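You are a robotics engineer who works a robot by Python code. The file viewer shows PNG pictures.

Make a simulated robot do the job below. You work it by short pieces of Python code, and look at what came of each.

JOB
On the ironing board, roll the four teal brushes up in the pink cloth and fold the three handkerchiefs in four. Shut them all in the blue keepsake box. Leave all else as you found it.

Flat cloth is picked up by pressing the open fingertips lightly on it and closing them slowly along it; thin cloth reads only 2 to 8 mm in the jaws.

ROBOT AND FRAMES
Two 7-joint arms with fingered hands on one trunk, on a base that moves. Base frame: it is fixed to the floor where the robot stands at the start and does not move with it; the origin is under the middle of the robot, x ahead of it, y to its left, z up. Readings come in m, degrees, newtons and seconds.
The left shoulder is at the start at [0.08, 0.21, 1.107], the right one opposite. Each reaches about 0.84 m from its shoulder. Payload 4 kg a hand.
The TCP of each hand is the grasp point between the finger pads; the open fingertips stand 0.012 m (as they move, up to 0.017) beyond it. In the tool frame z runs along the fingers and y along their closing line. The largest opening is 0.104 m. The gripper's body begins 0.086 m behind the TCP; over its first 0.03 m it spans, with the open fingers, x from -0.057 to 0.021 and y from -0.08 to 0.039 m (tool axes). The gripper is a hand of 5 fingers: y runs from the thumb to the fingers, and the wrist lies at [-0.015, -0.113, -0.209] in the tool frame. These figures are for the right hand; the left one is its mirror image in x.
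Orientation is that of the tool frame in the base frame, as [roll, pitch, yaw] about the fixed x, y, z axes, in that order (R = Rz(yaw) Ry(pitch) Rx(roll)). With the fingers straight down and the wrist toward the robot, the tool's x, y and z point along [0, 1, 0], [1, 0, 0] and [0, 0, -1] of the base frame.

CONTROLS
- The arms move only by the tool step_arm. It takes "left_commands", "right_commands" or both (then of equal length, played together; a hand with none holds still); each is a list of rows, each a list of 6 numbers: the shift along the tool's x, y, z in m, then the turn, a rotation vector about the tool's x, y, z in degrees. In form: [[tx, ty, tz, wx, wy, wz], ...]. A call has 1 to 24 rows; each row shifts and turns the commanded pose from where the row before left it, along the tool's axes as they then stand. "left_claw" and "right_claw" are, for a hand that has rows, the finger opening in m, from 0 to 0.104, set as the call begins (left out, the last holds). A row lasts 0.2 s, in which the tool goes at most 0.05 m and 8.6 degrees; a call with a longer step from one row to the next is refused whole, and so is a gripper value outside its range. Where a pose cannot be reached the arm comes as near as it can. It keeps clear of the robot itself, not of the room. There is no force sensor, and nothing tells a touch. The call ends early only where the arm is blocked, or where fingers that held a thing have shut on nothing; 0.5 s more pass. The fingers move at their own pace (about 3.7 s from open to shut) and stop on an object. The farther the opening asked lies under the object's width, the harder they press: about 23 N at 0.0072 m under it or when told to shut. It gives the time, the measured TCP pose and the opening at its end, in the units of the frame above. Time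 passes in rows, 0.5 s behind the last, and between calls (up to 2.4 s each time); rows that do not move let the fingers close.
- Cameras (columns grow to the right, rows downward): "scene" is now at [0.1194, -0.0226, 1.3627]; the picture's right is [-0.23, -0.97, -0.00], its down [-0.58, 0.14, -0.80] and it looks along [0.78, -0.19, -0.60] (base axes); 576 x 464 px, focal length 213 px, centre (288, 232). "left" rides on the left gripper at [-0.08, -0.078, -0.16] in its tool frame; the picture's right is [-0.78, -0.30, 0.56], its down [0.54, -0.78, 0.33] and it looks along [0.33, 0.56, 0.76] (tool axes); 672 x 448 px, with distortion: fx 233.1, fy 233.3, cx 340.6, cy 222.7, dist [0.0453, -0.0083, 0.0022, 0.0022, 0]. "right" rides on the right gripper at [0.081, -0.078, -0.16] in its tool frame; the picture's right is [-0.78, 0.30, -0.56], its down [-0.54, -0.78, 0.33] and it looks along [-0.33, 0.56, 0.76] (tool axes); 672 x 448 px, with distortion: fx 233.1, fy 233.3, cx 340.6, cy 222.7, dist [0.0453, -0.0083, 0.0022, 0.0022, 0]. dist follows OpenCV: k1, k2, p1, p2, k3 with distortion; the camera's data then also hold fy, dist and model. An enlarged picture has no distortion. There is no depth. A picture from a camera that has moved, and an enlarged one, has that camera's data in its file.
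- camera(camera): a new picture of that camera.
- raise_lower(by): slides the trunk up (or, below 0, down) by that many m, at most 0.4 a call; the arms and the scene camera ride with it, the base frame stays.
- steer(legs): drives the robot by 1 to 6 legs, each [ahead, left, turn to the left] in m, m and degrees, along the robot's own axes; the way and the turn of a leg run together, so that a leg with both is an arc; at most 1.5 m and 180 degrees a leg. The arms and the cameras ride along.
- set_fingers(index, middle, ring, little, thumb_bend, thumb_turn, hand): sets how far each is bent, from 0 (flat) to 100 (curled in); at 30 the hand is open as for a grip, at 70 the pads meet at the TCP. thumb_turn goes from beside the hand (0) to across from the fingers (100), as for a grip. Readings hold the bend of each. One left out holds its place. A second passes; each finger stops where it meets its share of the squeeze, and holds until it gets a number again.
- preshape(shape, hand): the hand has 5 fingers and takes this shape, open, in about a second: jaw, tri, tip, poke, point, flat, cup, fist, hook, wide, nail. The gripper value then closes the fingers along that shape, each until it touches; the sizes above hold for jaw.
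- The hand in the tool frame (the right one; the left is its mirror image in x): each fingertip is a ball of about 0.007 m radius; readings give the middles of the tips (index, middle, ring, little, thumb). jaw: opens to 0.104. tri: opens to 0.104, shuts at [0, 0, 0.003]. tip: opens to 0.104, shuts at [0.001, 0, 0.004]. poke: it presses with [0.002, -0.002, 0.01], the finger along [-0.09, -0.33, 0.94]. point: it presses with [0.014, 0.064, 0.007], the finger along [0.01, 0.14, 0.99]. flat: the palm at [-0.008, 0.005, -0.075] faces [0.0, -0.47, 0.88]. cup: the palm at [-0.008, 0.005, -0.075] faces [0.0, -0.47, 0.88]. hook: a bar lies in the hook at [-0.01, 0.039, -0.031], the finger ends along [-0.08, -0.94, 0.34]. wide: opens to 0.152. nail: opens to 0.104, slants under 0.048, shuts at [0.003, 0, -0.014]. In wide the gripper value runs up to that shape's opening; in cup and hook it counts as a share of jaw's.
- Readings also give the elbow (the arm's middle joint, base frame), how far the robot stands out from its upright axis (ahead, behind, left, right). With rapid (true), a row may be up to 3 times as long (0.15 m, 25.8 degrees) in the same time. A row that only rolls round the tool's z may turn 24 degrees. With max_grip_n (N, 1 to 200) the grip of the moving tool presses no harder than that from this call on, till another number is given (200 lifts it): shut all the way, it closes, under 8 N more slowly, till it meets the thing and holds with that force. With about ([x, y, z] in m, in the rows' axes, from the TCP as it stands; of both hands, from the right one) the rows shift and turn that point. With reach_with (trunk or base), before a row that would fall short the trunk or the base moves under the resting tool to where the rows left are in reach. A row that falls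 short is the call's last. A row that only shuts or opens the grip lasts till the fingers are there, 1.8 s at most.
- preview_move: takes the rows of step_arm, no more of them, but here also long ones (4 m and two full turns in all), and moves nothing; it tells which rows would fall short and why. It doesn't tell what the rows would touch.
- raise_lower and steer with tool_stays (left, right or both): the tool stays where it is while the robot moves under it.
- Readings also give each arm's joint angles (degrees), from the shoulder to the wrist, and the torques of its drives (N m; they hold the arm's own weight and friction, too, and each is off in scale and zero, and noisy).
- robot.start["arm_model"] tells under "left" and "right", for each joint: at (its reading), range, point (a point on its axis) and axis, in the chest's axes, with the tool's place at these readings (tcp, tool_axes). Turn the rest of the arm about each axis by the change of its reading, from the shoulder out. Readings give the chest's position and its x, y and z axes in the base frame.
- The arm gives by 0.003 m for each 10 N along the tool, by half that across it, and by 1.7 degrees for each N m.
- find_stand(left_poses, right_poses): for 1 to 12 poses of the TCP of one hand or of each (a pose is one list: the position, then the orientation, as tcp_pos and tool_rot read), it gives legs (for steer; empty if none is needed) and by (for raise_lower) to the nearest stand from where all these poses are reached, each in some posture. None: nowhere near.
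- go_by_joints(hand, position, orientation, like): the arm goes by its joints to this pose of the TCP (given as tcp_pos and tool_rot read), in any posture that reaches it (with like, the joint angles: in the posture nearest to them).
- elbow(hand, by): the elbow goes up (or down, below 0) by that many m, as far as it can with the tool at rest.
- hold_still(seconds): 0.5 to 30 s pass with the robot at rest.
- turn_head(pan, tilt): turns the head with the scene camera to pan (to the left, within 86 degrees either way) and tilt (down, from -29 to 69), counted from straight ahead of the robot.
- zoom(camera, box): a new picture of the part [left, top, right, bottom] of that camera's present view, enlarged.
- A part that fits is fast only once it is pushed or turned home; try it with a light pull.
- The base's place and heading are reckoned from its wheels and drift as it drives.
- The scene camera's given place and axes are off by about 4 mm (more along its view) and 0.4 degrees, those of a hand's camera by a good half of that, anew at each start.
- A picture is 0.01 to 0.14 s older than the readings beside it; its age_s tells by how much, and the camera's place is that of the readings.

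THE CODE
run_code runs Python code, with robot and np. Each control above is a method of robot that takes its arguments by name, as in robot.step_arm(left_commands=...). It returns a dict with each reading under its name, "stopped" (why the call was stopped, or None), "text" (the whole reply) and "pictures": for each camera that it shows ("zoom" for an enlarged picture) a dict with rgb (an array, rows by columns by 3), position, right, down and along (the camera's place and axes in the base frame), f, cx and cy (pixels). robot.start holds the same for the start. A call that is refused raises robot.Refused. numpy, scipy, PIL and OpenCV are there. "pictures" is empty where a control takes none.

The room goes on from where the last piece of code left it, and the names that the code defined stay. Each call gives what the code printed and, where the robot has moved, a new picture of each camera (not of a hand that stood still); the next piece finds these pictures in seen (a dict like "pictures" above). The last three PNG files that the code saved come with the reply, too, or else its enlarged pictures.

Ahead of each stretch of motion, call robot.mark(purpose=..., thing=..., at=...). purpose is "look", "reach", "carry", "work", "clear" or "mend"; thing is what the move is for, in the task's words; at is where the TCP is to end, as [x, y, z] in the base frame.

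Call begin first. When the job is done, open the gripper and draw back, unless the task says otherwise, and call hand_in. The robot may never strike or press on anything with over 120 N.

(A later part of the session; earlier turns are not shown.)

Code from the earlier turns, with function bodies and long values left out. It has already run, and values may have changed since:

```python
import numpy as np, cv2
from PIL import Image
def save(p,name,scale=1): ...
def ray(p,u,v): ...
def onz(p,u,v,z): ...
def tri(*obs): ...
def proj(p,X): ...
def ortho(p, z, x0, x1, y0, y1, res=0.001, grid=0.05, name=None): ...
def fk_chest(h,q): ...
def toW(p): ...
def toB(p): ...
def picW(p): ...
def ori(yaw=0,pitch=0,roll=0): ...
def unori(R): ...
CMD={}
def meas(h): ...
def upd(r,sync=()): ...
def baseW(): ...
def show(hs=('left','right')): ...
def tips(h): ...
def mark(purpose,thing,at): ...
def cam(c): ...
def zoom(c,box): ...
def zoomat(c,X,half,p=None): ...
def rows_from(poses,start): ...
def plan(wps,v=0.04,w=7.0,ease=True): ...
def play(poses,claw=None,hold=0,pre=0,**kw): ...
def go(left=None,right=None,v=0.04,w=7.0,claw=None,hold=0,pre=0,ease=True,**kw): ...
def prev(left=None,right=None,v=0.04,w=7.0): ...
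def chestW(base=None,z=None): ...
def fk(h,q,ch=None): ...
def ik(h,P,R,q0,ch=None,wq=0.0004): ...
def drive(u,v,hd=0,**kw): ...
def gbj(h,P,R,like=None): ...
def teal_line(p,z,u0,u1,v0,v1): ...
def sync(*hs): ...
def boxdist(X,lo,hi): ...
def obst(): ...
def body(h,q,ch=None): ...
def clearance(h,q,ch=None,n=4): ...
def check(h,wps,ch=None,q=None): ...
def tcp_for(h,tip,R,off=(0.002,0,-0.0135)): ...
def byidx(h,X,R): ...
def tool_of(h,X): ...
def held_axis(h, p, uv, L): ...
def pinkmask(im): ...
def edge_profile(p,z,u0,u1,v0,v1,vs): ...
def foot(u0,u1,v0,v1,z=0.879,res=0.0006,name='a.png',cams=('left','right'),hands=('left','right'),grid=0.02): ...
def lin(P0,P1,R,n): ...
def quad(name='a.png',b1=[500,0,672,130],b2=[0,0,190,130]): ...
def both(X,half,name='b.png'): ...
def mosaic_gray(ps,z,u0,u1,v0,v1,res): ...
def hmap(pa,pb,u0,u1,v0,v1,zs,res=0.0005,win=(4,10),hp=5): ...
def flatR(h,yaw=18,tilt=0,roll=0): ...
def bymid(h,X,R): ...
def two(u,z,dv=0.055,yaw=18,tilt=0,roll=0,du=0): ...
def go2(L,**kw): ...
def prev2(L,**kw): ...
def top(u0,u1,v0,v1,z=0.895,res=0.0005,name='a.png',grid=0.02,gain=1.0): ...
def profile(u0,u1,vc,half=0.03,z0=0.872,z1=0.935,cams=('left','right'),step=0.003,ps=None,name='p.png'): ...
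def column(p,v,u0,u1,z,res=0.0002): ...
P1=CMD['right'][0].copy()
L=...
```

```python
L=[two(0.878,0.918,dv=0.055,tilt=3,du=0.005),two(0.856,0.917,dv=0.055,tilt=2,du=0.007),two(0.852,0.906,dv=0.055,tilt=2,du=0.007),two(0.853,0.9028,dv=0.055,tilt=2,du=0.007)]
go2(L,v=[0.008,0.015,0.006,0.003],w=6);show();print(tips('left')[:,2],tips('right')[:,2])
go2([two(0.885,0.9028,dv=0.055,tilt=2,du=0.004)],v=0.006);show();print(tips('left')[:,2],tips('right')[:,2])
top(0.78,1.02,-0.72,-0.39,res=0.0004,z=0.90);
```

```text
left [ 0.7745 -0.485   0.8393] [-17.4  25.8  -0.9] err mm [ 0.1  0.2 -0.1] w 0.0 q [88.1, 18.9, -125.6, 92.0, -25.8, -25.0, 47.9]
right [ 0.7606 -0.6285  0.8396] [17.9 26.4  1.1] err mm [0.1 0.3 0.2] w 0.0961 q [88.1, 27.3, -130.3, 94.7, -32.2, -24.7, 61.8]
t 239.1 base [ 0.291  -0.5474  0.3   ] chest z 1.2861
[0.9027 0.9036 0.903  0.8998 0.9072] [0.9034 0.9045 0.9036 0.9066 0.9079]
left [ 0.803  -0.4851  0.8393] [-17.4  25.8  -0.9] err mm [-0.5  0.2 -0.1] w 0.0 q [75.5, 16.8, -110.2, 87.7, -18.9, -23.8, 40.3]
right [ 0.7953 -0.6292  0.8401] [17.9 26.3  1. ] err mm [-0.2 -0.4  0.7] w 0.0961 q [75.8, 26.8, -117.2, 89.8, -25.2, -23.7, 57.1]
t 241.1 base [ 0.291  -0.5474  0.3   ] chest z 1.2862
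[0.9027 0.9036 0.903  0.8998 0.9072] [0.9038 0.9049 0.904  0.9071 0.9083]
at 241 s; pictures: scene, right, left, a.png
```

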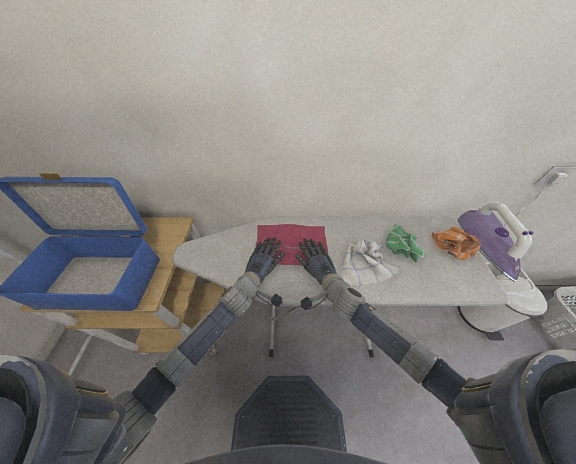

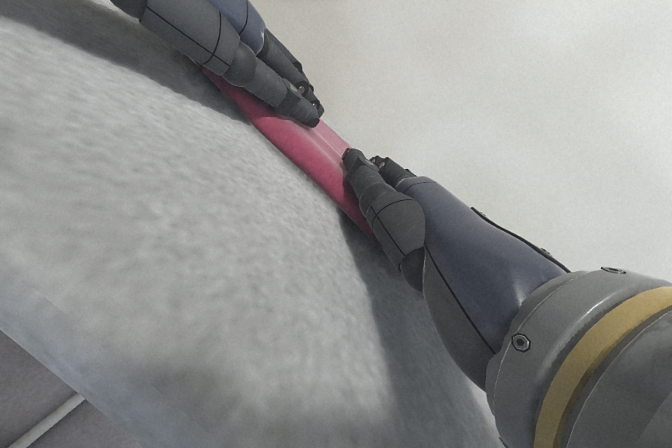

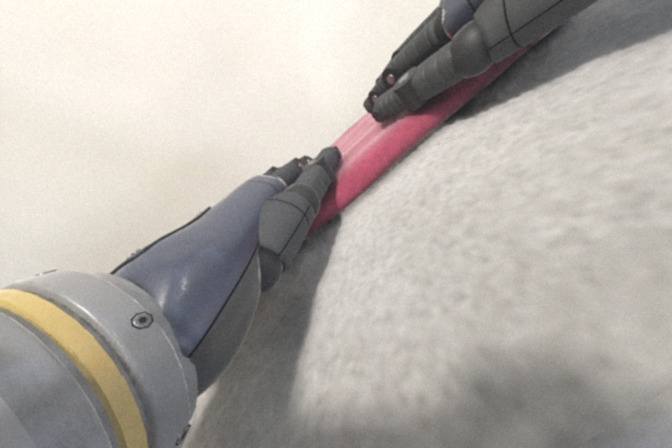

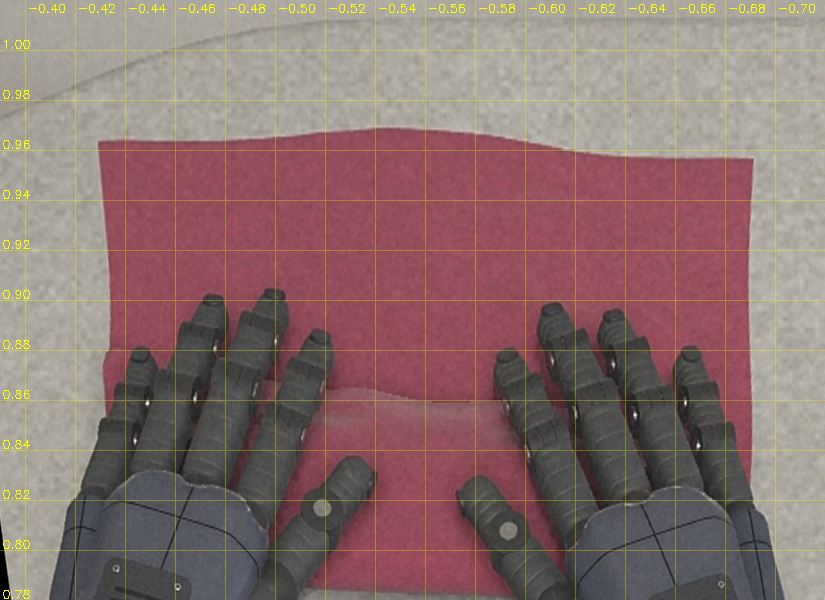

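```python
za=zoomat('scene',[0.84,-0.557,0.89],(0.07,0.06));zb=zoomat('right',[0.83,-0.557,0.89],(0.05,0.05))
save(za,'a.png',1.5);save(zb,'b.png',1.3)
zc_=zoomat('scene',[0.84,-0.43,0.89],(0.07,0.05));zd=zoomat('scene',[0.84,-0.69,0.89],(0.07,0.05))
Image.fromarray(np.hstack([zc_['rgb'],zd['rgb']]).astype(np.uint8)).save('c.png')
```

```text
at 241 s; pictures: a.png, b.png, c.png
```

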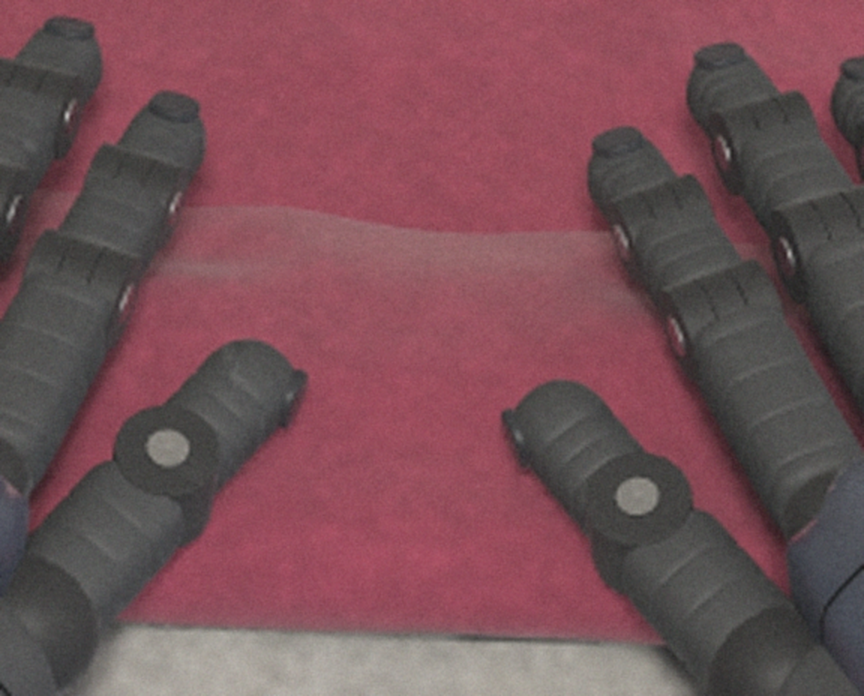

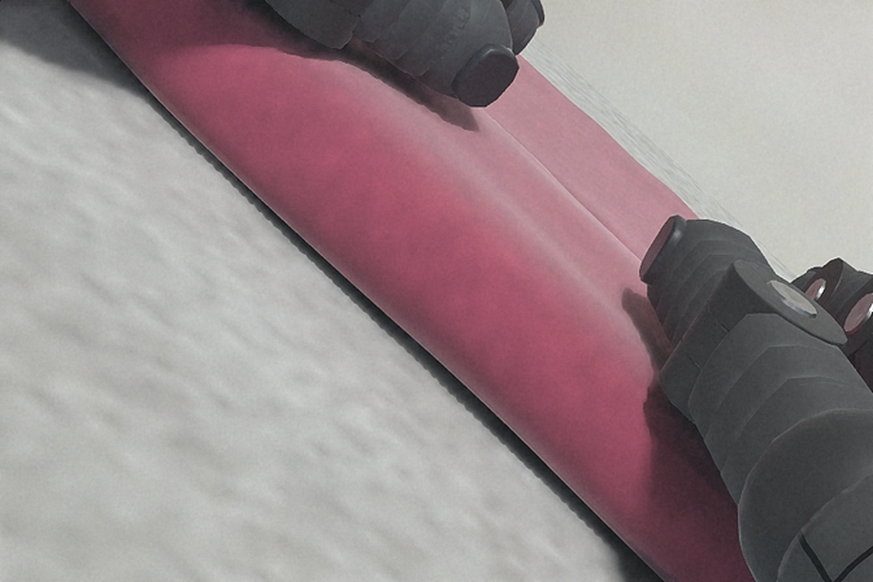

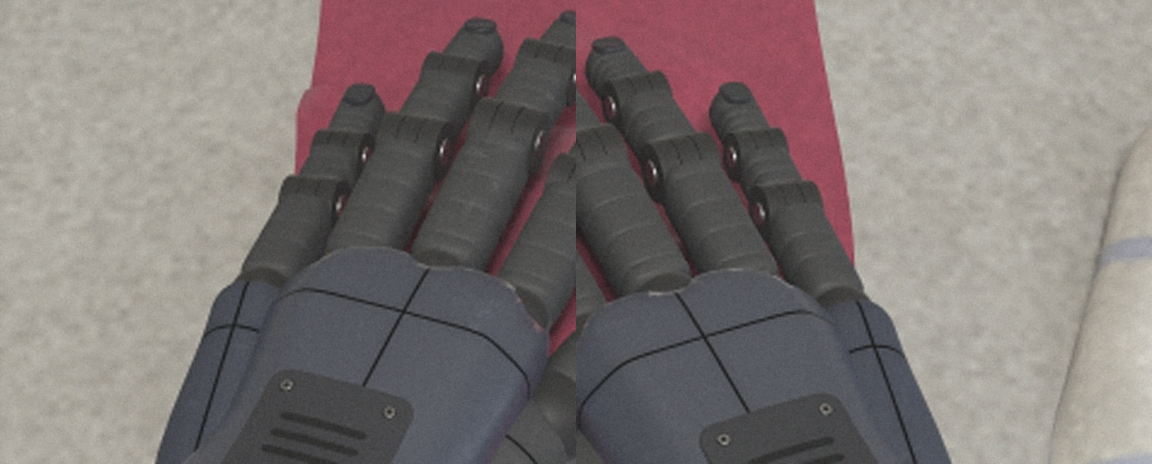

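```python
mark('mend','pink cloth',two(0.85,0.90)[1][0])
go2([two(0.885,0.9003,dv=0.055,tilt=2,du=0.004)],v=0.002);show();print(tips('left')[:,2],tips('right')[:,2])
go2([two(0.858,0.9003,dv=0.055,tilt=2,du=0.001)],v=0.006);show();print(tips('left')[:,2],tips('right')[:,2])
top(0.74,1.0,-0.72,-0.39,res=0.0004,z=0.89);
```

```text
left [ 0.8032 -0.4843  0.8365] [-17.4  25.8  -0.9] err mm [-0.3  0.9 -0.4] w 0.0 q [75.7, 16.6, -110.2, 87.1, -19.3, -23.2, 40.4]
right [ 0.7952 -0.6287  0.8377] [17.9 26.4  1.1] err mm [-0.2  0.1  0.8] w 0.0961 q [76.1, 26.3, -117.2, 89.3, -25.7, -23.2, 57.2]
t 242.1 base [ 0.291  -0.5474  0.3   ] chest z 1.2862
[0.8999 0.9008 0.9002 0.897  0.9044] [0.9015 0.9026 0.9017 0.9047 0.906 ]
left [ 0.7726 -0.4853  0.8369] [-17.4  25.9  -0.9] err mm [-0.8 -0.1  0. ] w 0.0 q [89.3, 18.7, -126.8, 91.7, -26.9, -24.6, 48.7]
right [ 0.7711 -0.629   0.8373] [17.9 26.4  1.1] err mm [-0.4 -0.2  0.4] w 0.0961 q [85.2, 26.4, -126.6, 92.8, -30.3, -23.7, 59.9]
t 243.8 base [ 0.291  -0.5474  0.3   ] chest z 1.2862
[0.9005 0.9014 0.9007 0.8975 0.9048] [0.9011 0.9022 0.9013 0.9043 0.9056]
at 244 s; pictures: scene, right, left, a.png
```

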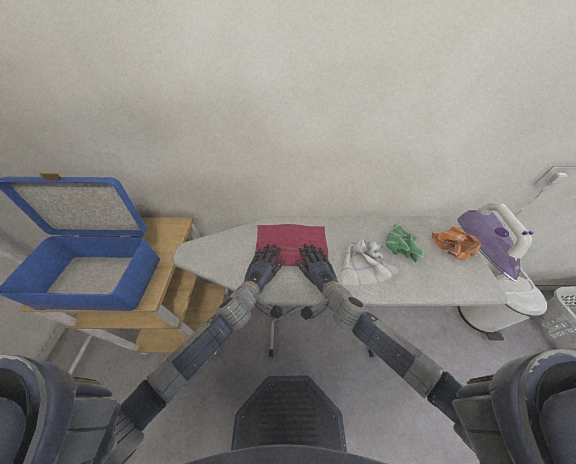

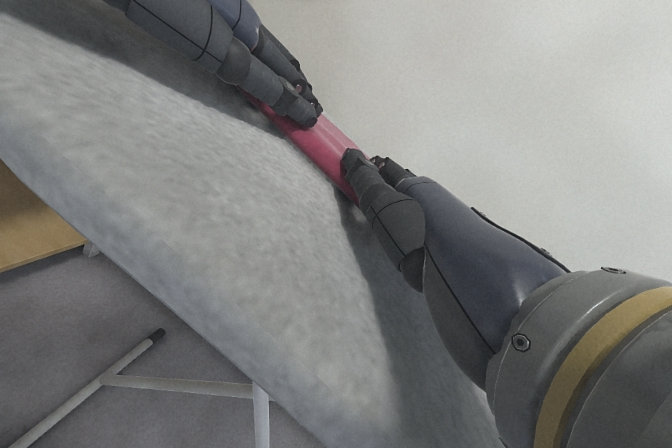

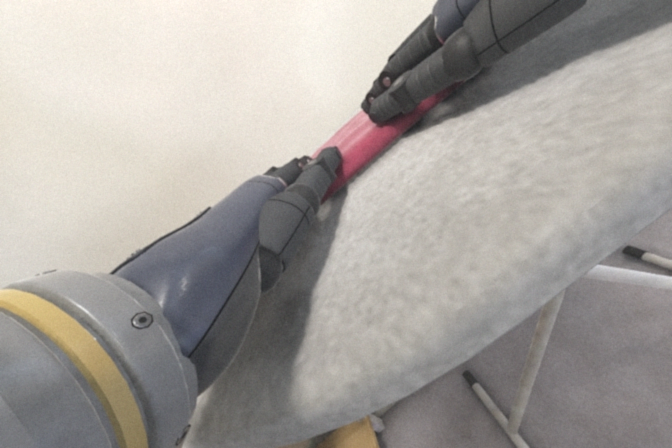

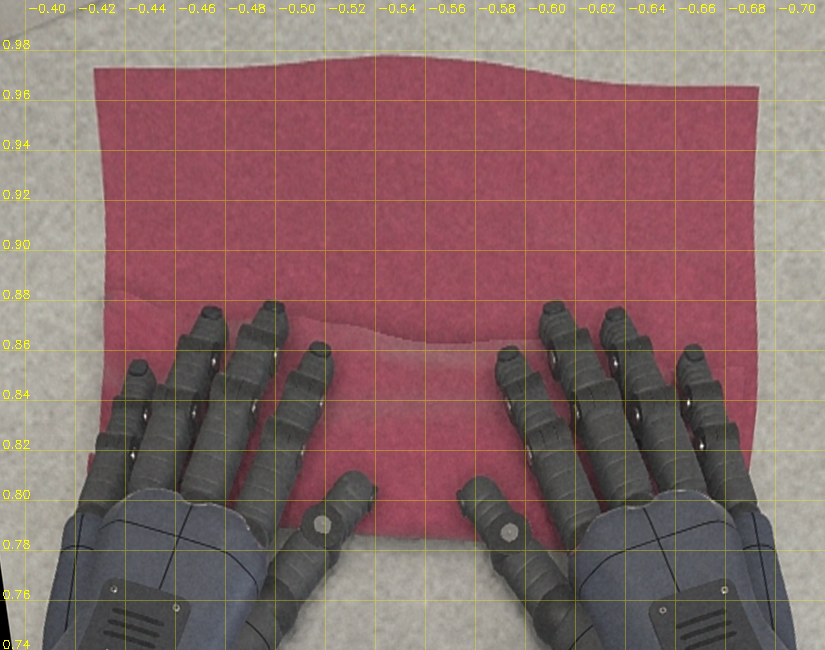

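```python
go2([two(0.858,0.8972,dv=0.055,tilt=2,du=0.001)],v=0.002);show();print(tips('left')[:,2],tips('right')[:,2])
go2([two(0.833,0.8972,dv=0.055,tilt=2,du=-0.003)],v=0.006);show();print(tips('left')[:,2],tips('right')[:,2])
top(0.74,1.0,-0.72,-0.39,res=0.0004,z=0.89);
```

```text
left [ 0.7727 -0.4847  0.8341] [-17.3  26.1  -1. ] err mm [-0.8  0.5  0.3] w 0.0961 q [90.0, 18.5, -127.2, 91.0, -27.8, -23.8, 49.4]
right [ 0.7709 -0.629   0.8352] [17.9 26.5  1.1] err mm [-0.6 -0.2  1.4] w 0.0 q [85.7, 26.1, -126.8, 92.2, -30.8, -23.1, 60.1]
t 245.1 base [ 0.291  -0.5474  0.3   ] chest z 1.2862
[0.9002 0.8989 0.8981 0.8948 0.9022] [0.9021 0.9003 0.8993 0.9023 0.9035]
left [ 0.7441 -0.4846  0.836 ] [-17.2  26.5  -1. ] err mm [-0.3  0.6  2.2] w 0.0961 q [87.5, 25.8, -134.8, 95.0, -40.1, -29.3, 69.3]
right [ 0.7492 -0.6286  0.8353] [18.  26.7  1. ] err mm [-1.2  0.2  1.5] w 0.0 q [90.0, 28.4, -134.2, 95.0, -37.9, -24.9, 67.9]
t 247.0 base [ 0.291  -0.5474  0.3   ] chest z 1.2864
[0.9013 0.902  0.9005 0.8985 0.9043] [0.9012 0.9007 0.9008 0.9027 0.9037]
at 247 s; pictures: scene, right, left, a.png
```

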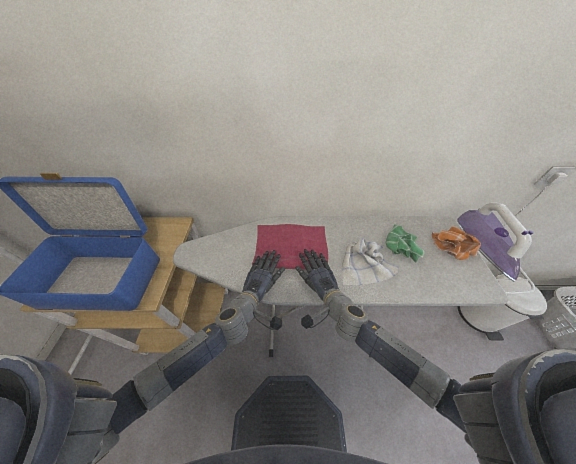

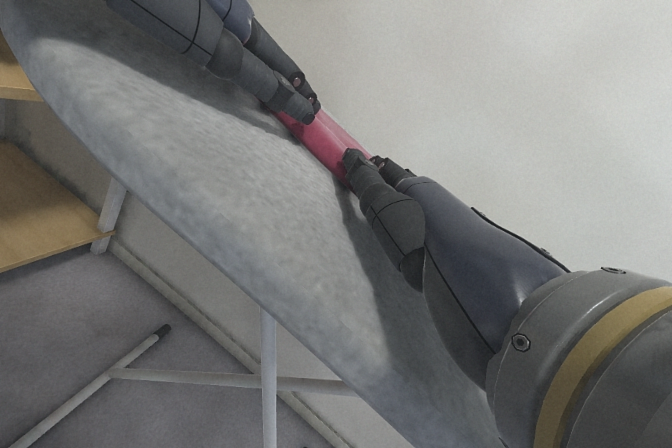

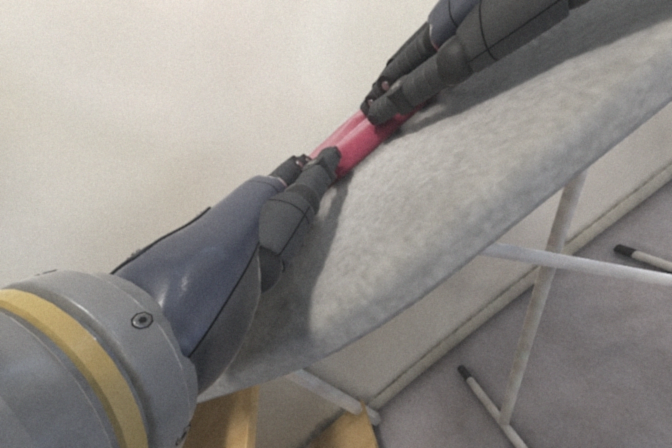

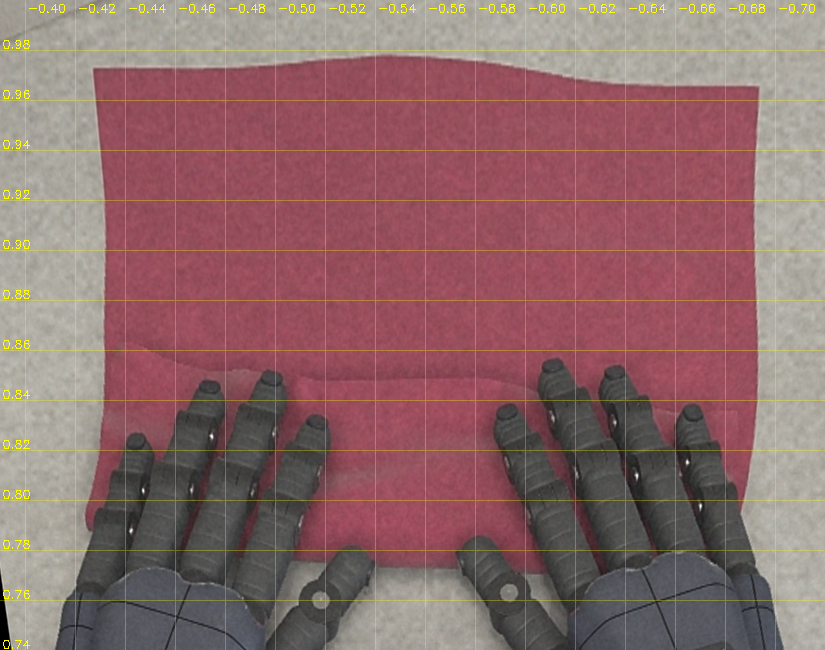

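```python
mark('reach','pink cloth far edge',[0.95,-0.44,0.93])
L=[two(0.835,0.925,dv=0.06,tilt=6)]
go([L[0][0],([0.80,-0.45,0.92],ori(-12,10,-3)),([0.86,-0.43,0.96],ori(-5,0,-3))],[L[0][1],([0.80,-0.66,0.92],ori(12,10,3)),([0.86,-0.68,0.96],ori(5,0,3))],v=[0.012,0.025,0.025],w=7)
upd(robot.preshape(shape='tri',hand='left'));upd(robot.preshape(shape='tri',hand='right'));show()
profile(0.76,0.88,-0.555,z1=0.915)
top(0.74,1.02,-0.72,-0.39,res=0.0004,z=0.89)
both([0.82,-0.555,0.89],(0.06,0.15),'b.png')
```

```text
left [ 0.8599 -0.4292  0.9597] [-5.1 -0.1 -3.1] err mm [-0.1  0.8 -0.3] w 0.102 q [37.9, 56.6, -80.6, 89.2, 33.0, -67.9, 45.2]
right [ 0.8591 -0.6807  0.9601] [5.1 0.  3.2] err mm [-0.9 -0.7  0.1] w 0.0973 q [42.1, 62.7, -87.7, 90.2, 38.1, -63.3, 48.6]
t 251.8 base [ 0.291  -0.5474  0.3   ] chest z 1.2876
0.880:0.885(0.6) 0.877:0.886(0.6) 0.874:0.886(0.6) 0.871:0.885(0.7) 0.868:0.885(0.7) 0.865:0.886(0.7) 0.862:0.886(0.6) 0.859:0.886(0.6) 0.856:0.872(0.9) 0.853:0.876(0.9) 0.850:0.886(1.0) 0.847:0.897(1.0) 0.844:0.907(1.0) 0.841:0.905(0.9) 0.838:0.901(1.0) 0.835:0.912(0.9) 0.832:0.901(0.7) 0.829:0.901(0.7) 0.826:0.901(0.6) 0.823:0.901(0.6) 0.820:0.901(0.6) 0.817:0.902(0.6) 0.814:0.902(0.5) 0.811:0.903(0.6) 0.808:0.903(0.7) 0.805:0.904(0.7) 0.802:0.905(0.6) 0.799:0.905(0.6) 0.796:0.905(0.5) 0.793:0.905(0.6) 0.790:0.906(0.6) 0.787:0.905(0.5) 0.784:0.905(0.7) 0.781:0.904(0.7) 0.778:0.903(0.9) 0.775:0.872(0.7) 0.772:0.886(0.7) 0.769:0.885(0.9) 0.766:0.886(0.9) 0.763:0.886(0.9)
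at 252 s; pictures: scene, right, left, p.png, a.png, b.png
```

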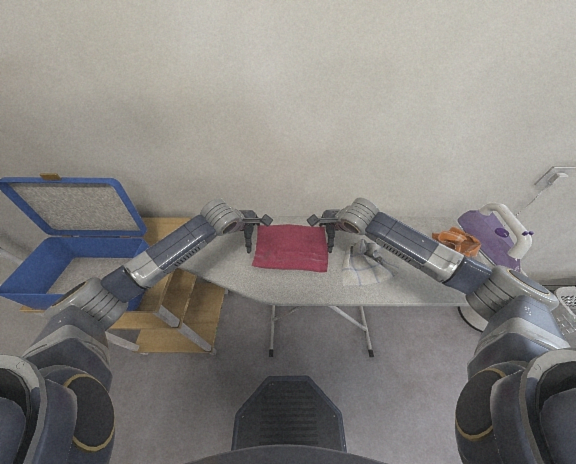

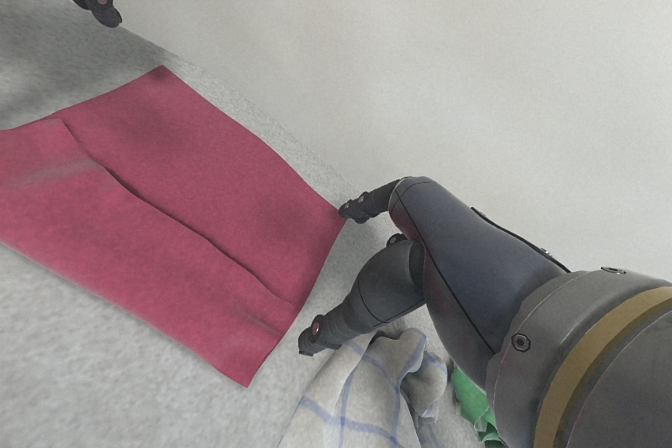

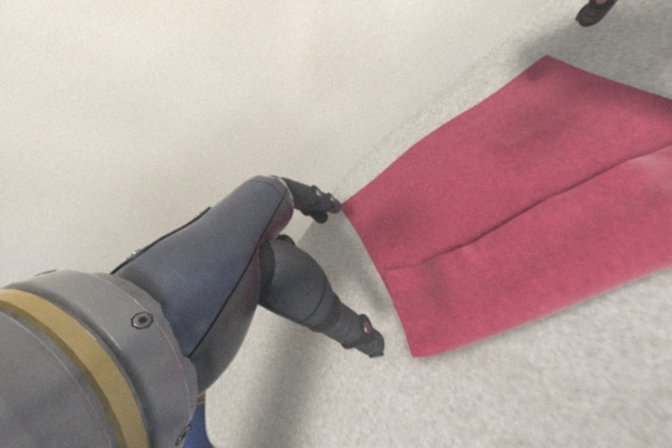

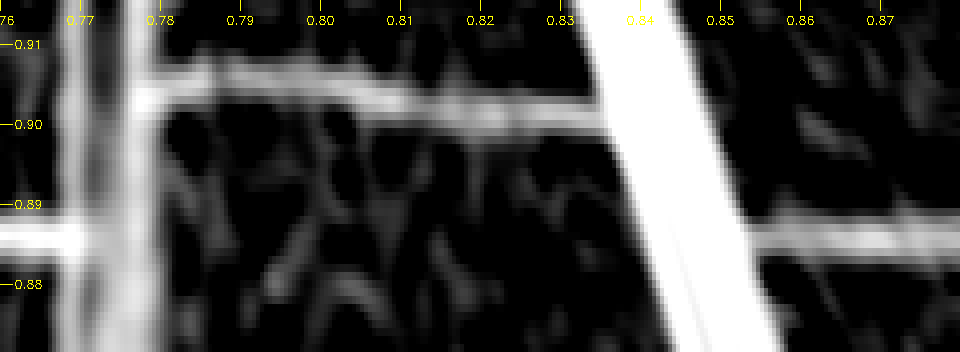

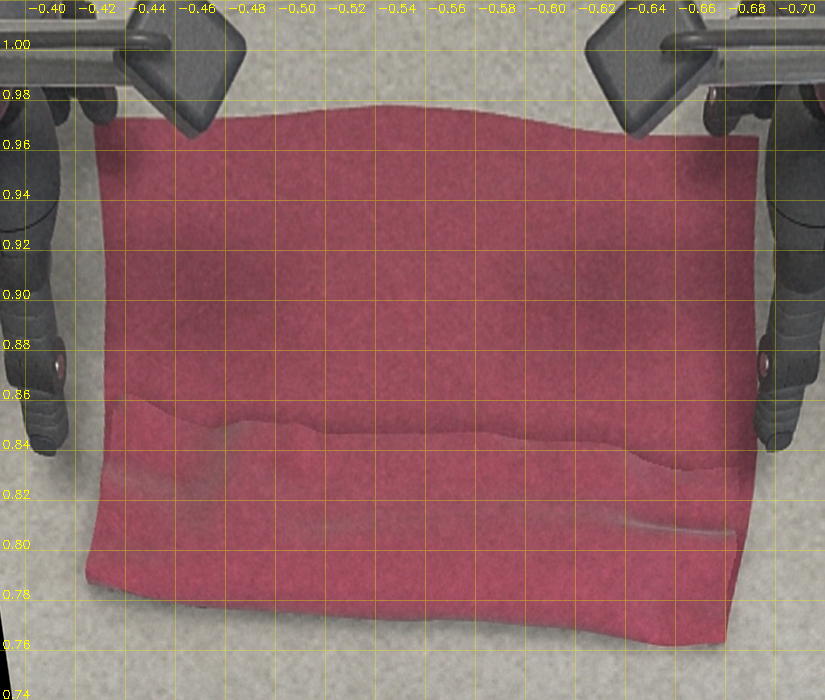

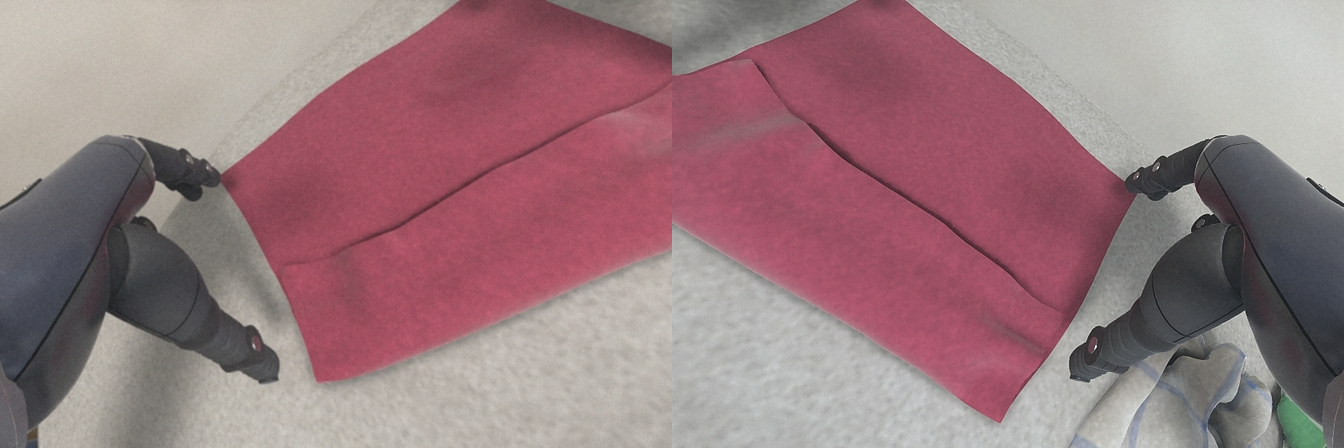

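```python
sync()
RL=ori(-3,1);RR=ori(3,1)
PL=np.array([0.935,-0.444,0.8903]);PR=np.array([0.928,-0.675,0.8905])
go([(PL+[-0.02,0,0.045],RL),PL+[0,0,0.02]],[(PR+[-0.02,0,0.045],RR),PR+[0,0,0.02]],v=[0.015,0.008],claw={'left':0.07,'right':0.07},max_grip_n=200,hold=1);show()
foot(0.82,1.02,-0.72,-0.39)
```

```text
left [ 0.9348 -0.4438  0.9101] [-2.8  1.1 -0. ] err mm [-0.2  0.2 -0.2] w 0.0713 q [23.1, 58.4, -78.3, 65.2, 30.4, -57.1, 45.6]
right [ 0.9285 -0.6743  0.9108] [3.2 1.  0.1] err mm [0.5 0.7 0.3] w 0.0682 q [29.2, 62.0, -86.1, 68.4, 35.5, -54.2, 47.0]
t 254.7 base [ 0.291  -0.5474  0.3   ] chest z 1.2875
at 255 s; pictures: scene, right, left, a.png
```

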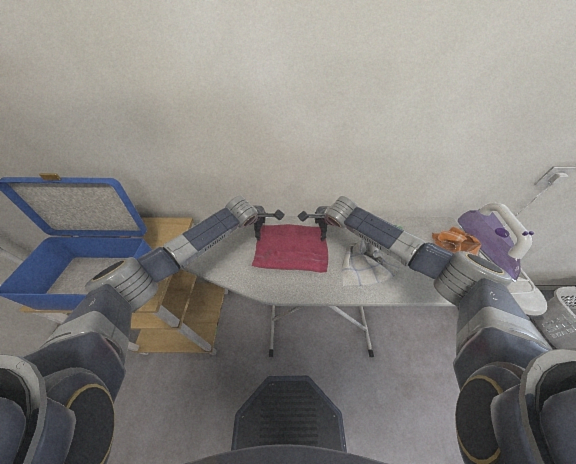

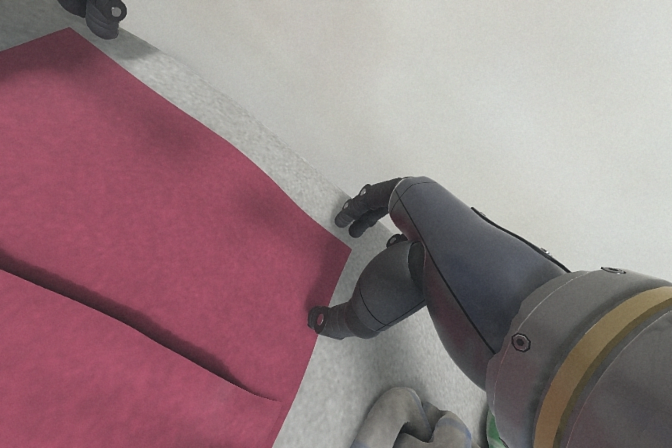

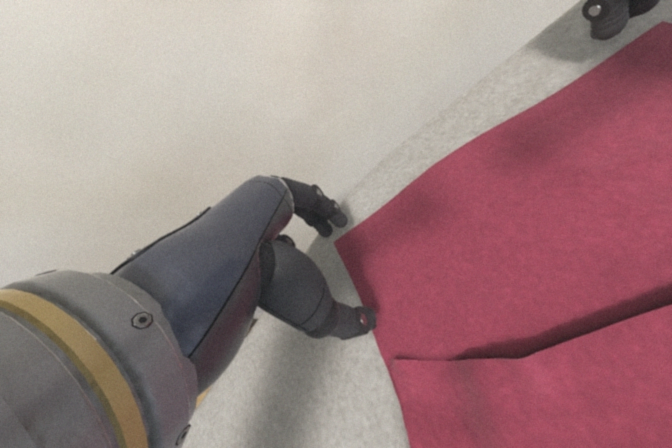

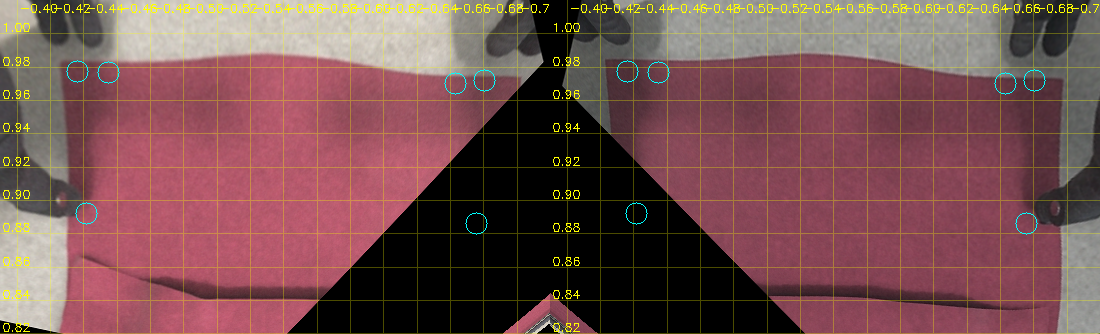

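```python
sync()
PL=np.array([0.935,-0.445,0.8898]);PR=np.array([0.926,-0.675,0.8900])
go([(PL+[0,0,0.006],RL),PL],[(PR+[0,0,0.006],RR),PR],v=[0.01,0.004]);show()
d=np.array([0.028,0,-0.0003])
play({'left':lin(PL,PL+d,RL,19),'right':lin(PR,PR+d,RR,19)},claw={'left':0,'right':0},max_grip_n=5,hold=3);show()
mark('work','pink cloth round the brushes',[0.76,-0.44,0.90])
go([PL+d+[-0.008,0,0.022]],[PR+d+[-0.008,0,0.022]],v=0.007,claw={'left':0,'right':0},max_grip_n=15,pre=2);show()
quad('b.png',[540,0,672,130],[0,0,150,130])
```

```text
left [ 0.9349 -0.4453  0.8916] [-2.8  0.9  0. ] err mm [-0.1 -0.3  1.8] w 0.0713 q [22.1, 56.8, -78.4, 62.5, 29.2, -54.6, 45.6]
right [ 0.9262 -0.6749  0.8917] [ 3.   1.  -0.2] err mm [0.2 0.1 1.7] w 0.0682 q [28.7, 59.9, -86.6, 66.6, 33.3, -52.4, 47.7]
t 256.2 base [ 0.291  -0.5474  0.3   ] chest z 1.2876
left [ 0.963  -0.4454  0.8926] [-2.9  1.1 -0.1] err mm [-0.  -0.4  3.1] w 0.0 q [17.3, 59.4, -75.8, 53.5, 32.8, -51.2, 41.8]
right [ 0.9533 -0.675   0.8928] [ 3.   0.9 -0.1] err mm [-0.7  0.   3.1] w 0.0 q [24.1, 62.4, -85.1, 58.2, 38.1, -49.3, 44.0]
t 261.1 base [ 0.291  -0.5474  0.3   ] chest z 1.287
left [ 0.9559 -0.4447  0.9123] [-2.8  1.1 -0. ] err mm [0.9 0.3 0.8] w 0.0 q [19.8, 60.6, -76.9, 59.0, 33.1, -54.8, 43.2]
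right [ 0.947  -0.6751  0.9127] [ 2.9  0.9 -0.1] err mm [ 1.  -0.1  1. ] w 0.0 q [26.2, 63.4, -84.6, 63.2, 37.6, -52.9, 44.9]
t 263.1 base [ 0.291  -0.5474  0.3   ] chest z 1.2873
at 263 s; pictures: scene, right, left, b.png
```

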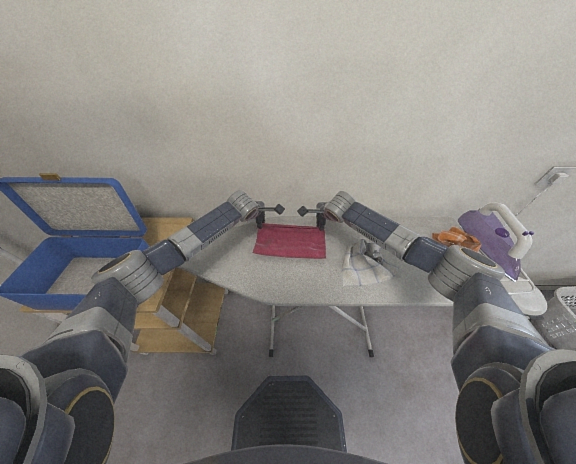

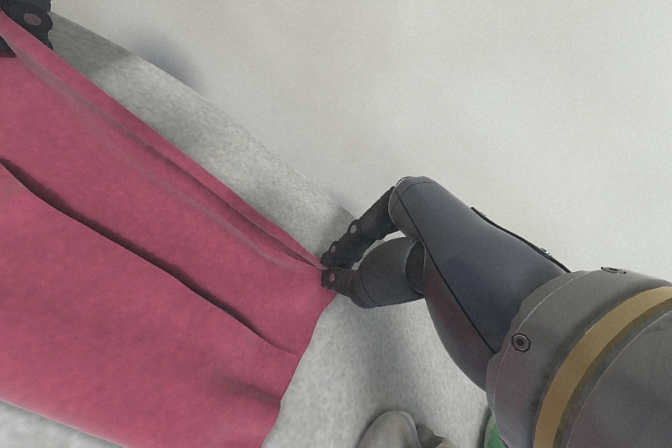

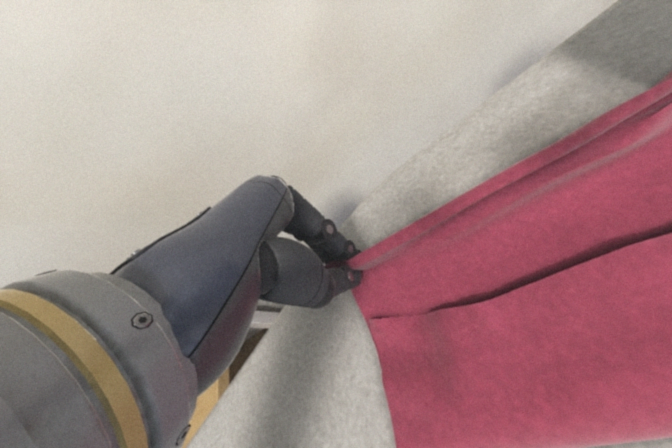

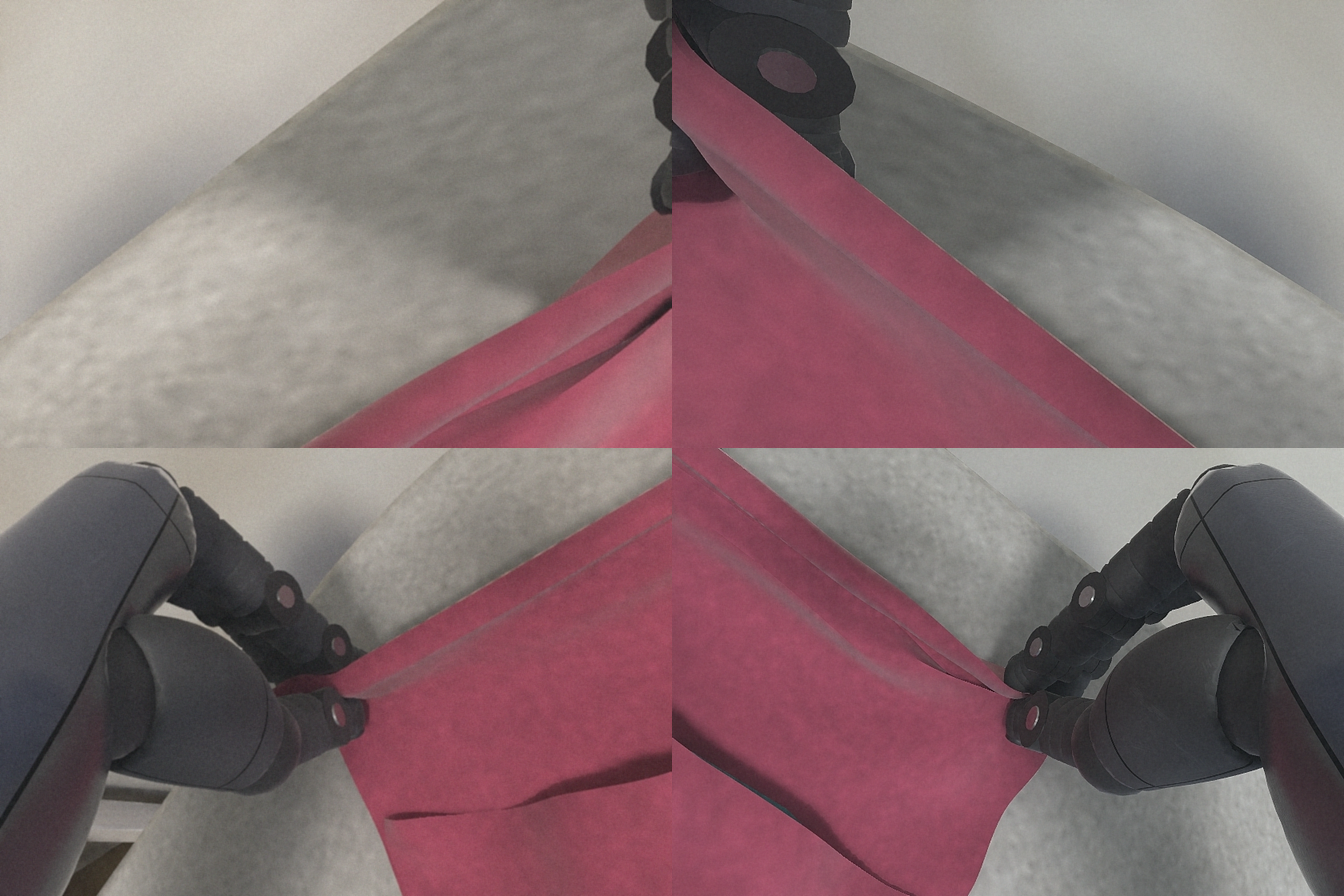

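```python
top(0.76,1.04,-0.72,-0.39,res=0.0004,z=0.89)
profile(0.79,1.0,-0.555,z1=0.93,step=0.005)
```

```text
1.000:0.885(0.7) 0.995:0.885(0.8) 0.990:0.885(0.8) 0.985:0.886(0.8) 0.980:0.886(0.8) 0.975:0.886(0.8) 0.970:0.886(0.7) 0.965:0.884(0.7) 0.960:0.894(0.7) 0.955:0.903(0.7) 0.950:0.912(0.8) 0.945:0.913(0.8) 0.940:0.923(0.9) 0.935:0.930(0.9) 0.930:0.907(0.6) 0.925:0.891(0.7) 0.920:0.889(0.6) 0.915:0.887(0.7) 0.910:0.887(0.7) 0.905:0.888(0.5) 0.900:0.888(1.0) 0.895:0.907(1.0) 0.890:0.910(1.0) 0.885:0.921(0.8) 0.880:0.902(0.5) 0.875:0.902(0.3) 0.870:0.901(0.2) 0.865:0.872(0.2) 0.860:0.875(-0.1) 0.855:0.872(-0.2) 0.850:0.872(-0.6) 0.845:0.872(-0.7) 0.840:0.872(-0.8) 0.835:0.872(-1.0) 0.830:0.872(-1.0) 0.825:0.872(-1.0) 0.820:0.872(-1.0) 0.815:0.872(-1.0) 0.810:0.872(-1.0) 0.805:0.872(-1.0) 0.800:0.872(-1.0) 0.795:0.872(-1.0)
at 264 s; pictures: a.png, p.png
```

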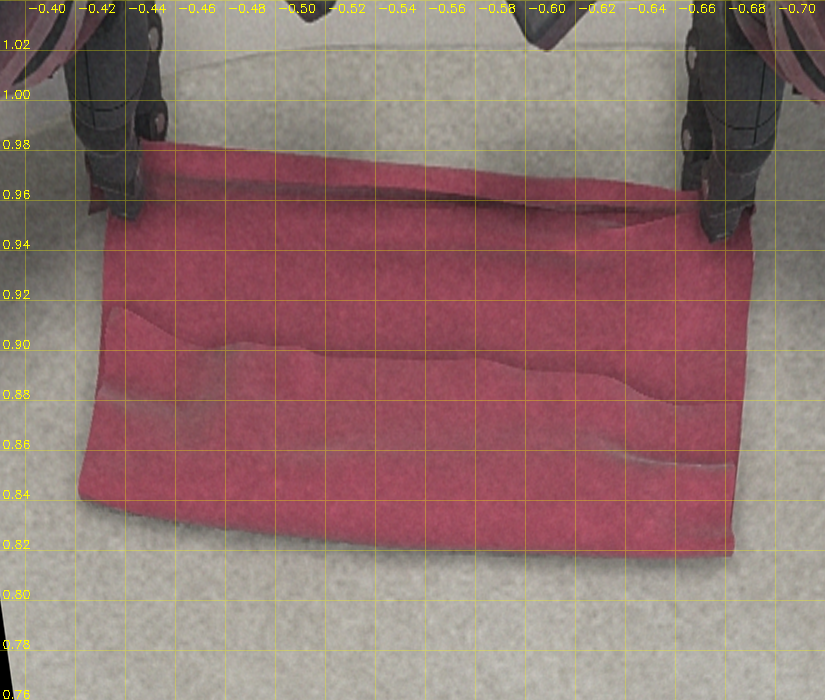

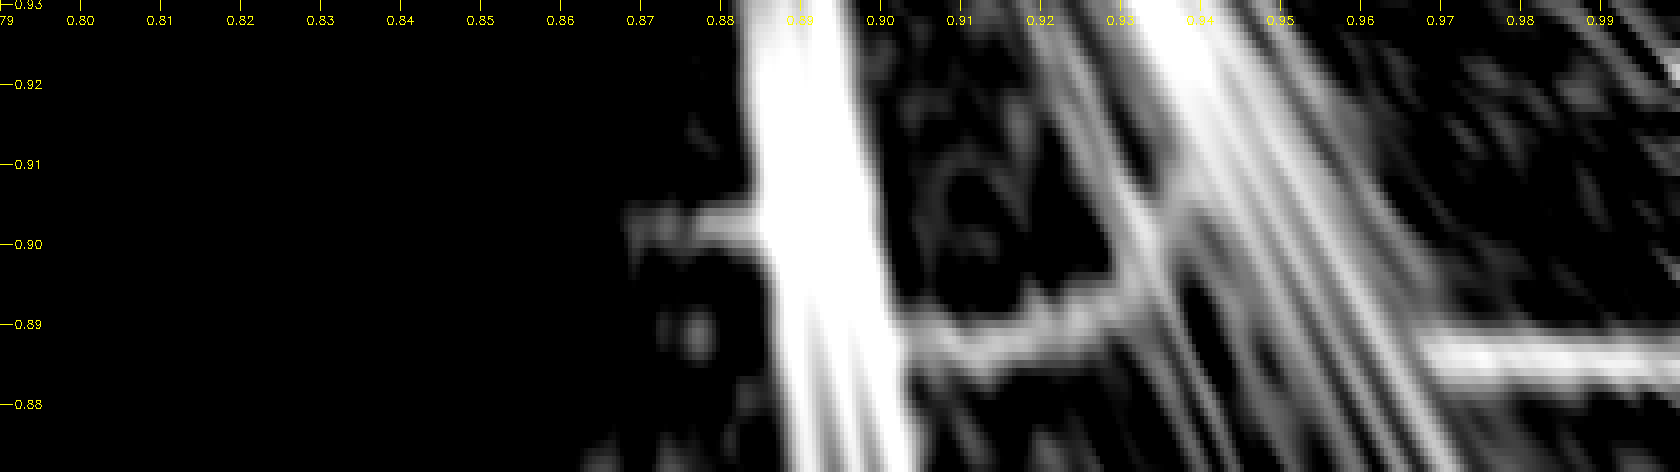

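```python
def pair(u,z,pitch,du=0.006,vl=-0.444,vr=-0.676,yaw=3,roll=0): return ([u+du,vl,z],ori(-yaw,pitch,-roll)),([u-du,vr,z],ori(yaw,pitch,roll))
L=[pair(0.925,0.943,6),pair(0.888,0.957,14),pair(0.85,0.953,22),pair(0.828,0.944,28)]
go2(L,v=0.009,w=4);show()
top(0.76,1.0,-0.72,-0.39,res=0.0004,z=0.89)
both([0.85,-0.555,0.90],(0.06,0.15),'b.png')
```

```text
left [ 0.8342 -0.4437  0.9445] [-2.9 27.8  0. ] err mm [0.2 0.3 0.5] w 0.0 q [54.4, 36.6, -101.7, 101.7, -20.8, -54.8, 67.0]
right [ 0.8226 -0.6751  0.9449] [ 3.1 28.1 -0. ] err mm [0.6 0.9 0.9] w 0.0 q [62.0, 42.1, -109.6, 105.1, -20.4, -53.1, 71.8]
t 268.1 base [ 0.291  -0.5474  0.3   ] chest z 1.2866
at 268 s; pictures: scene, right, left, a.png, b.png
```

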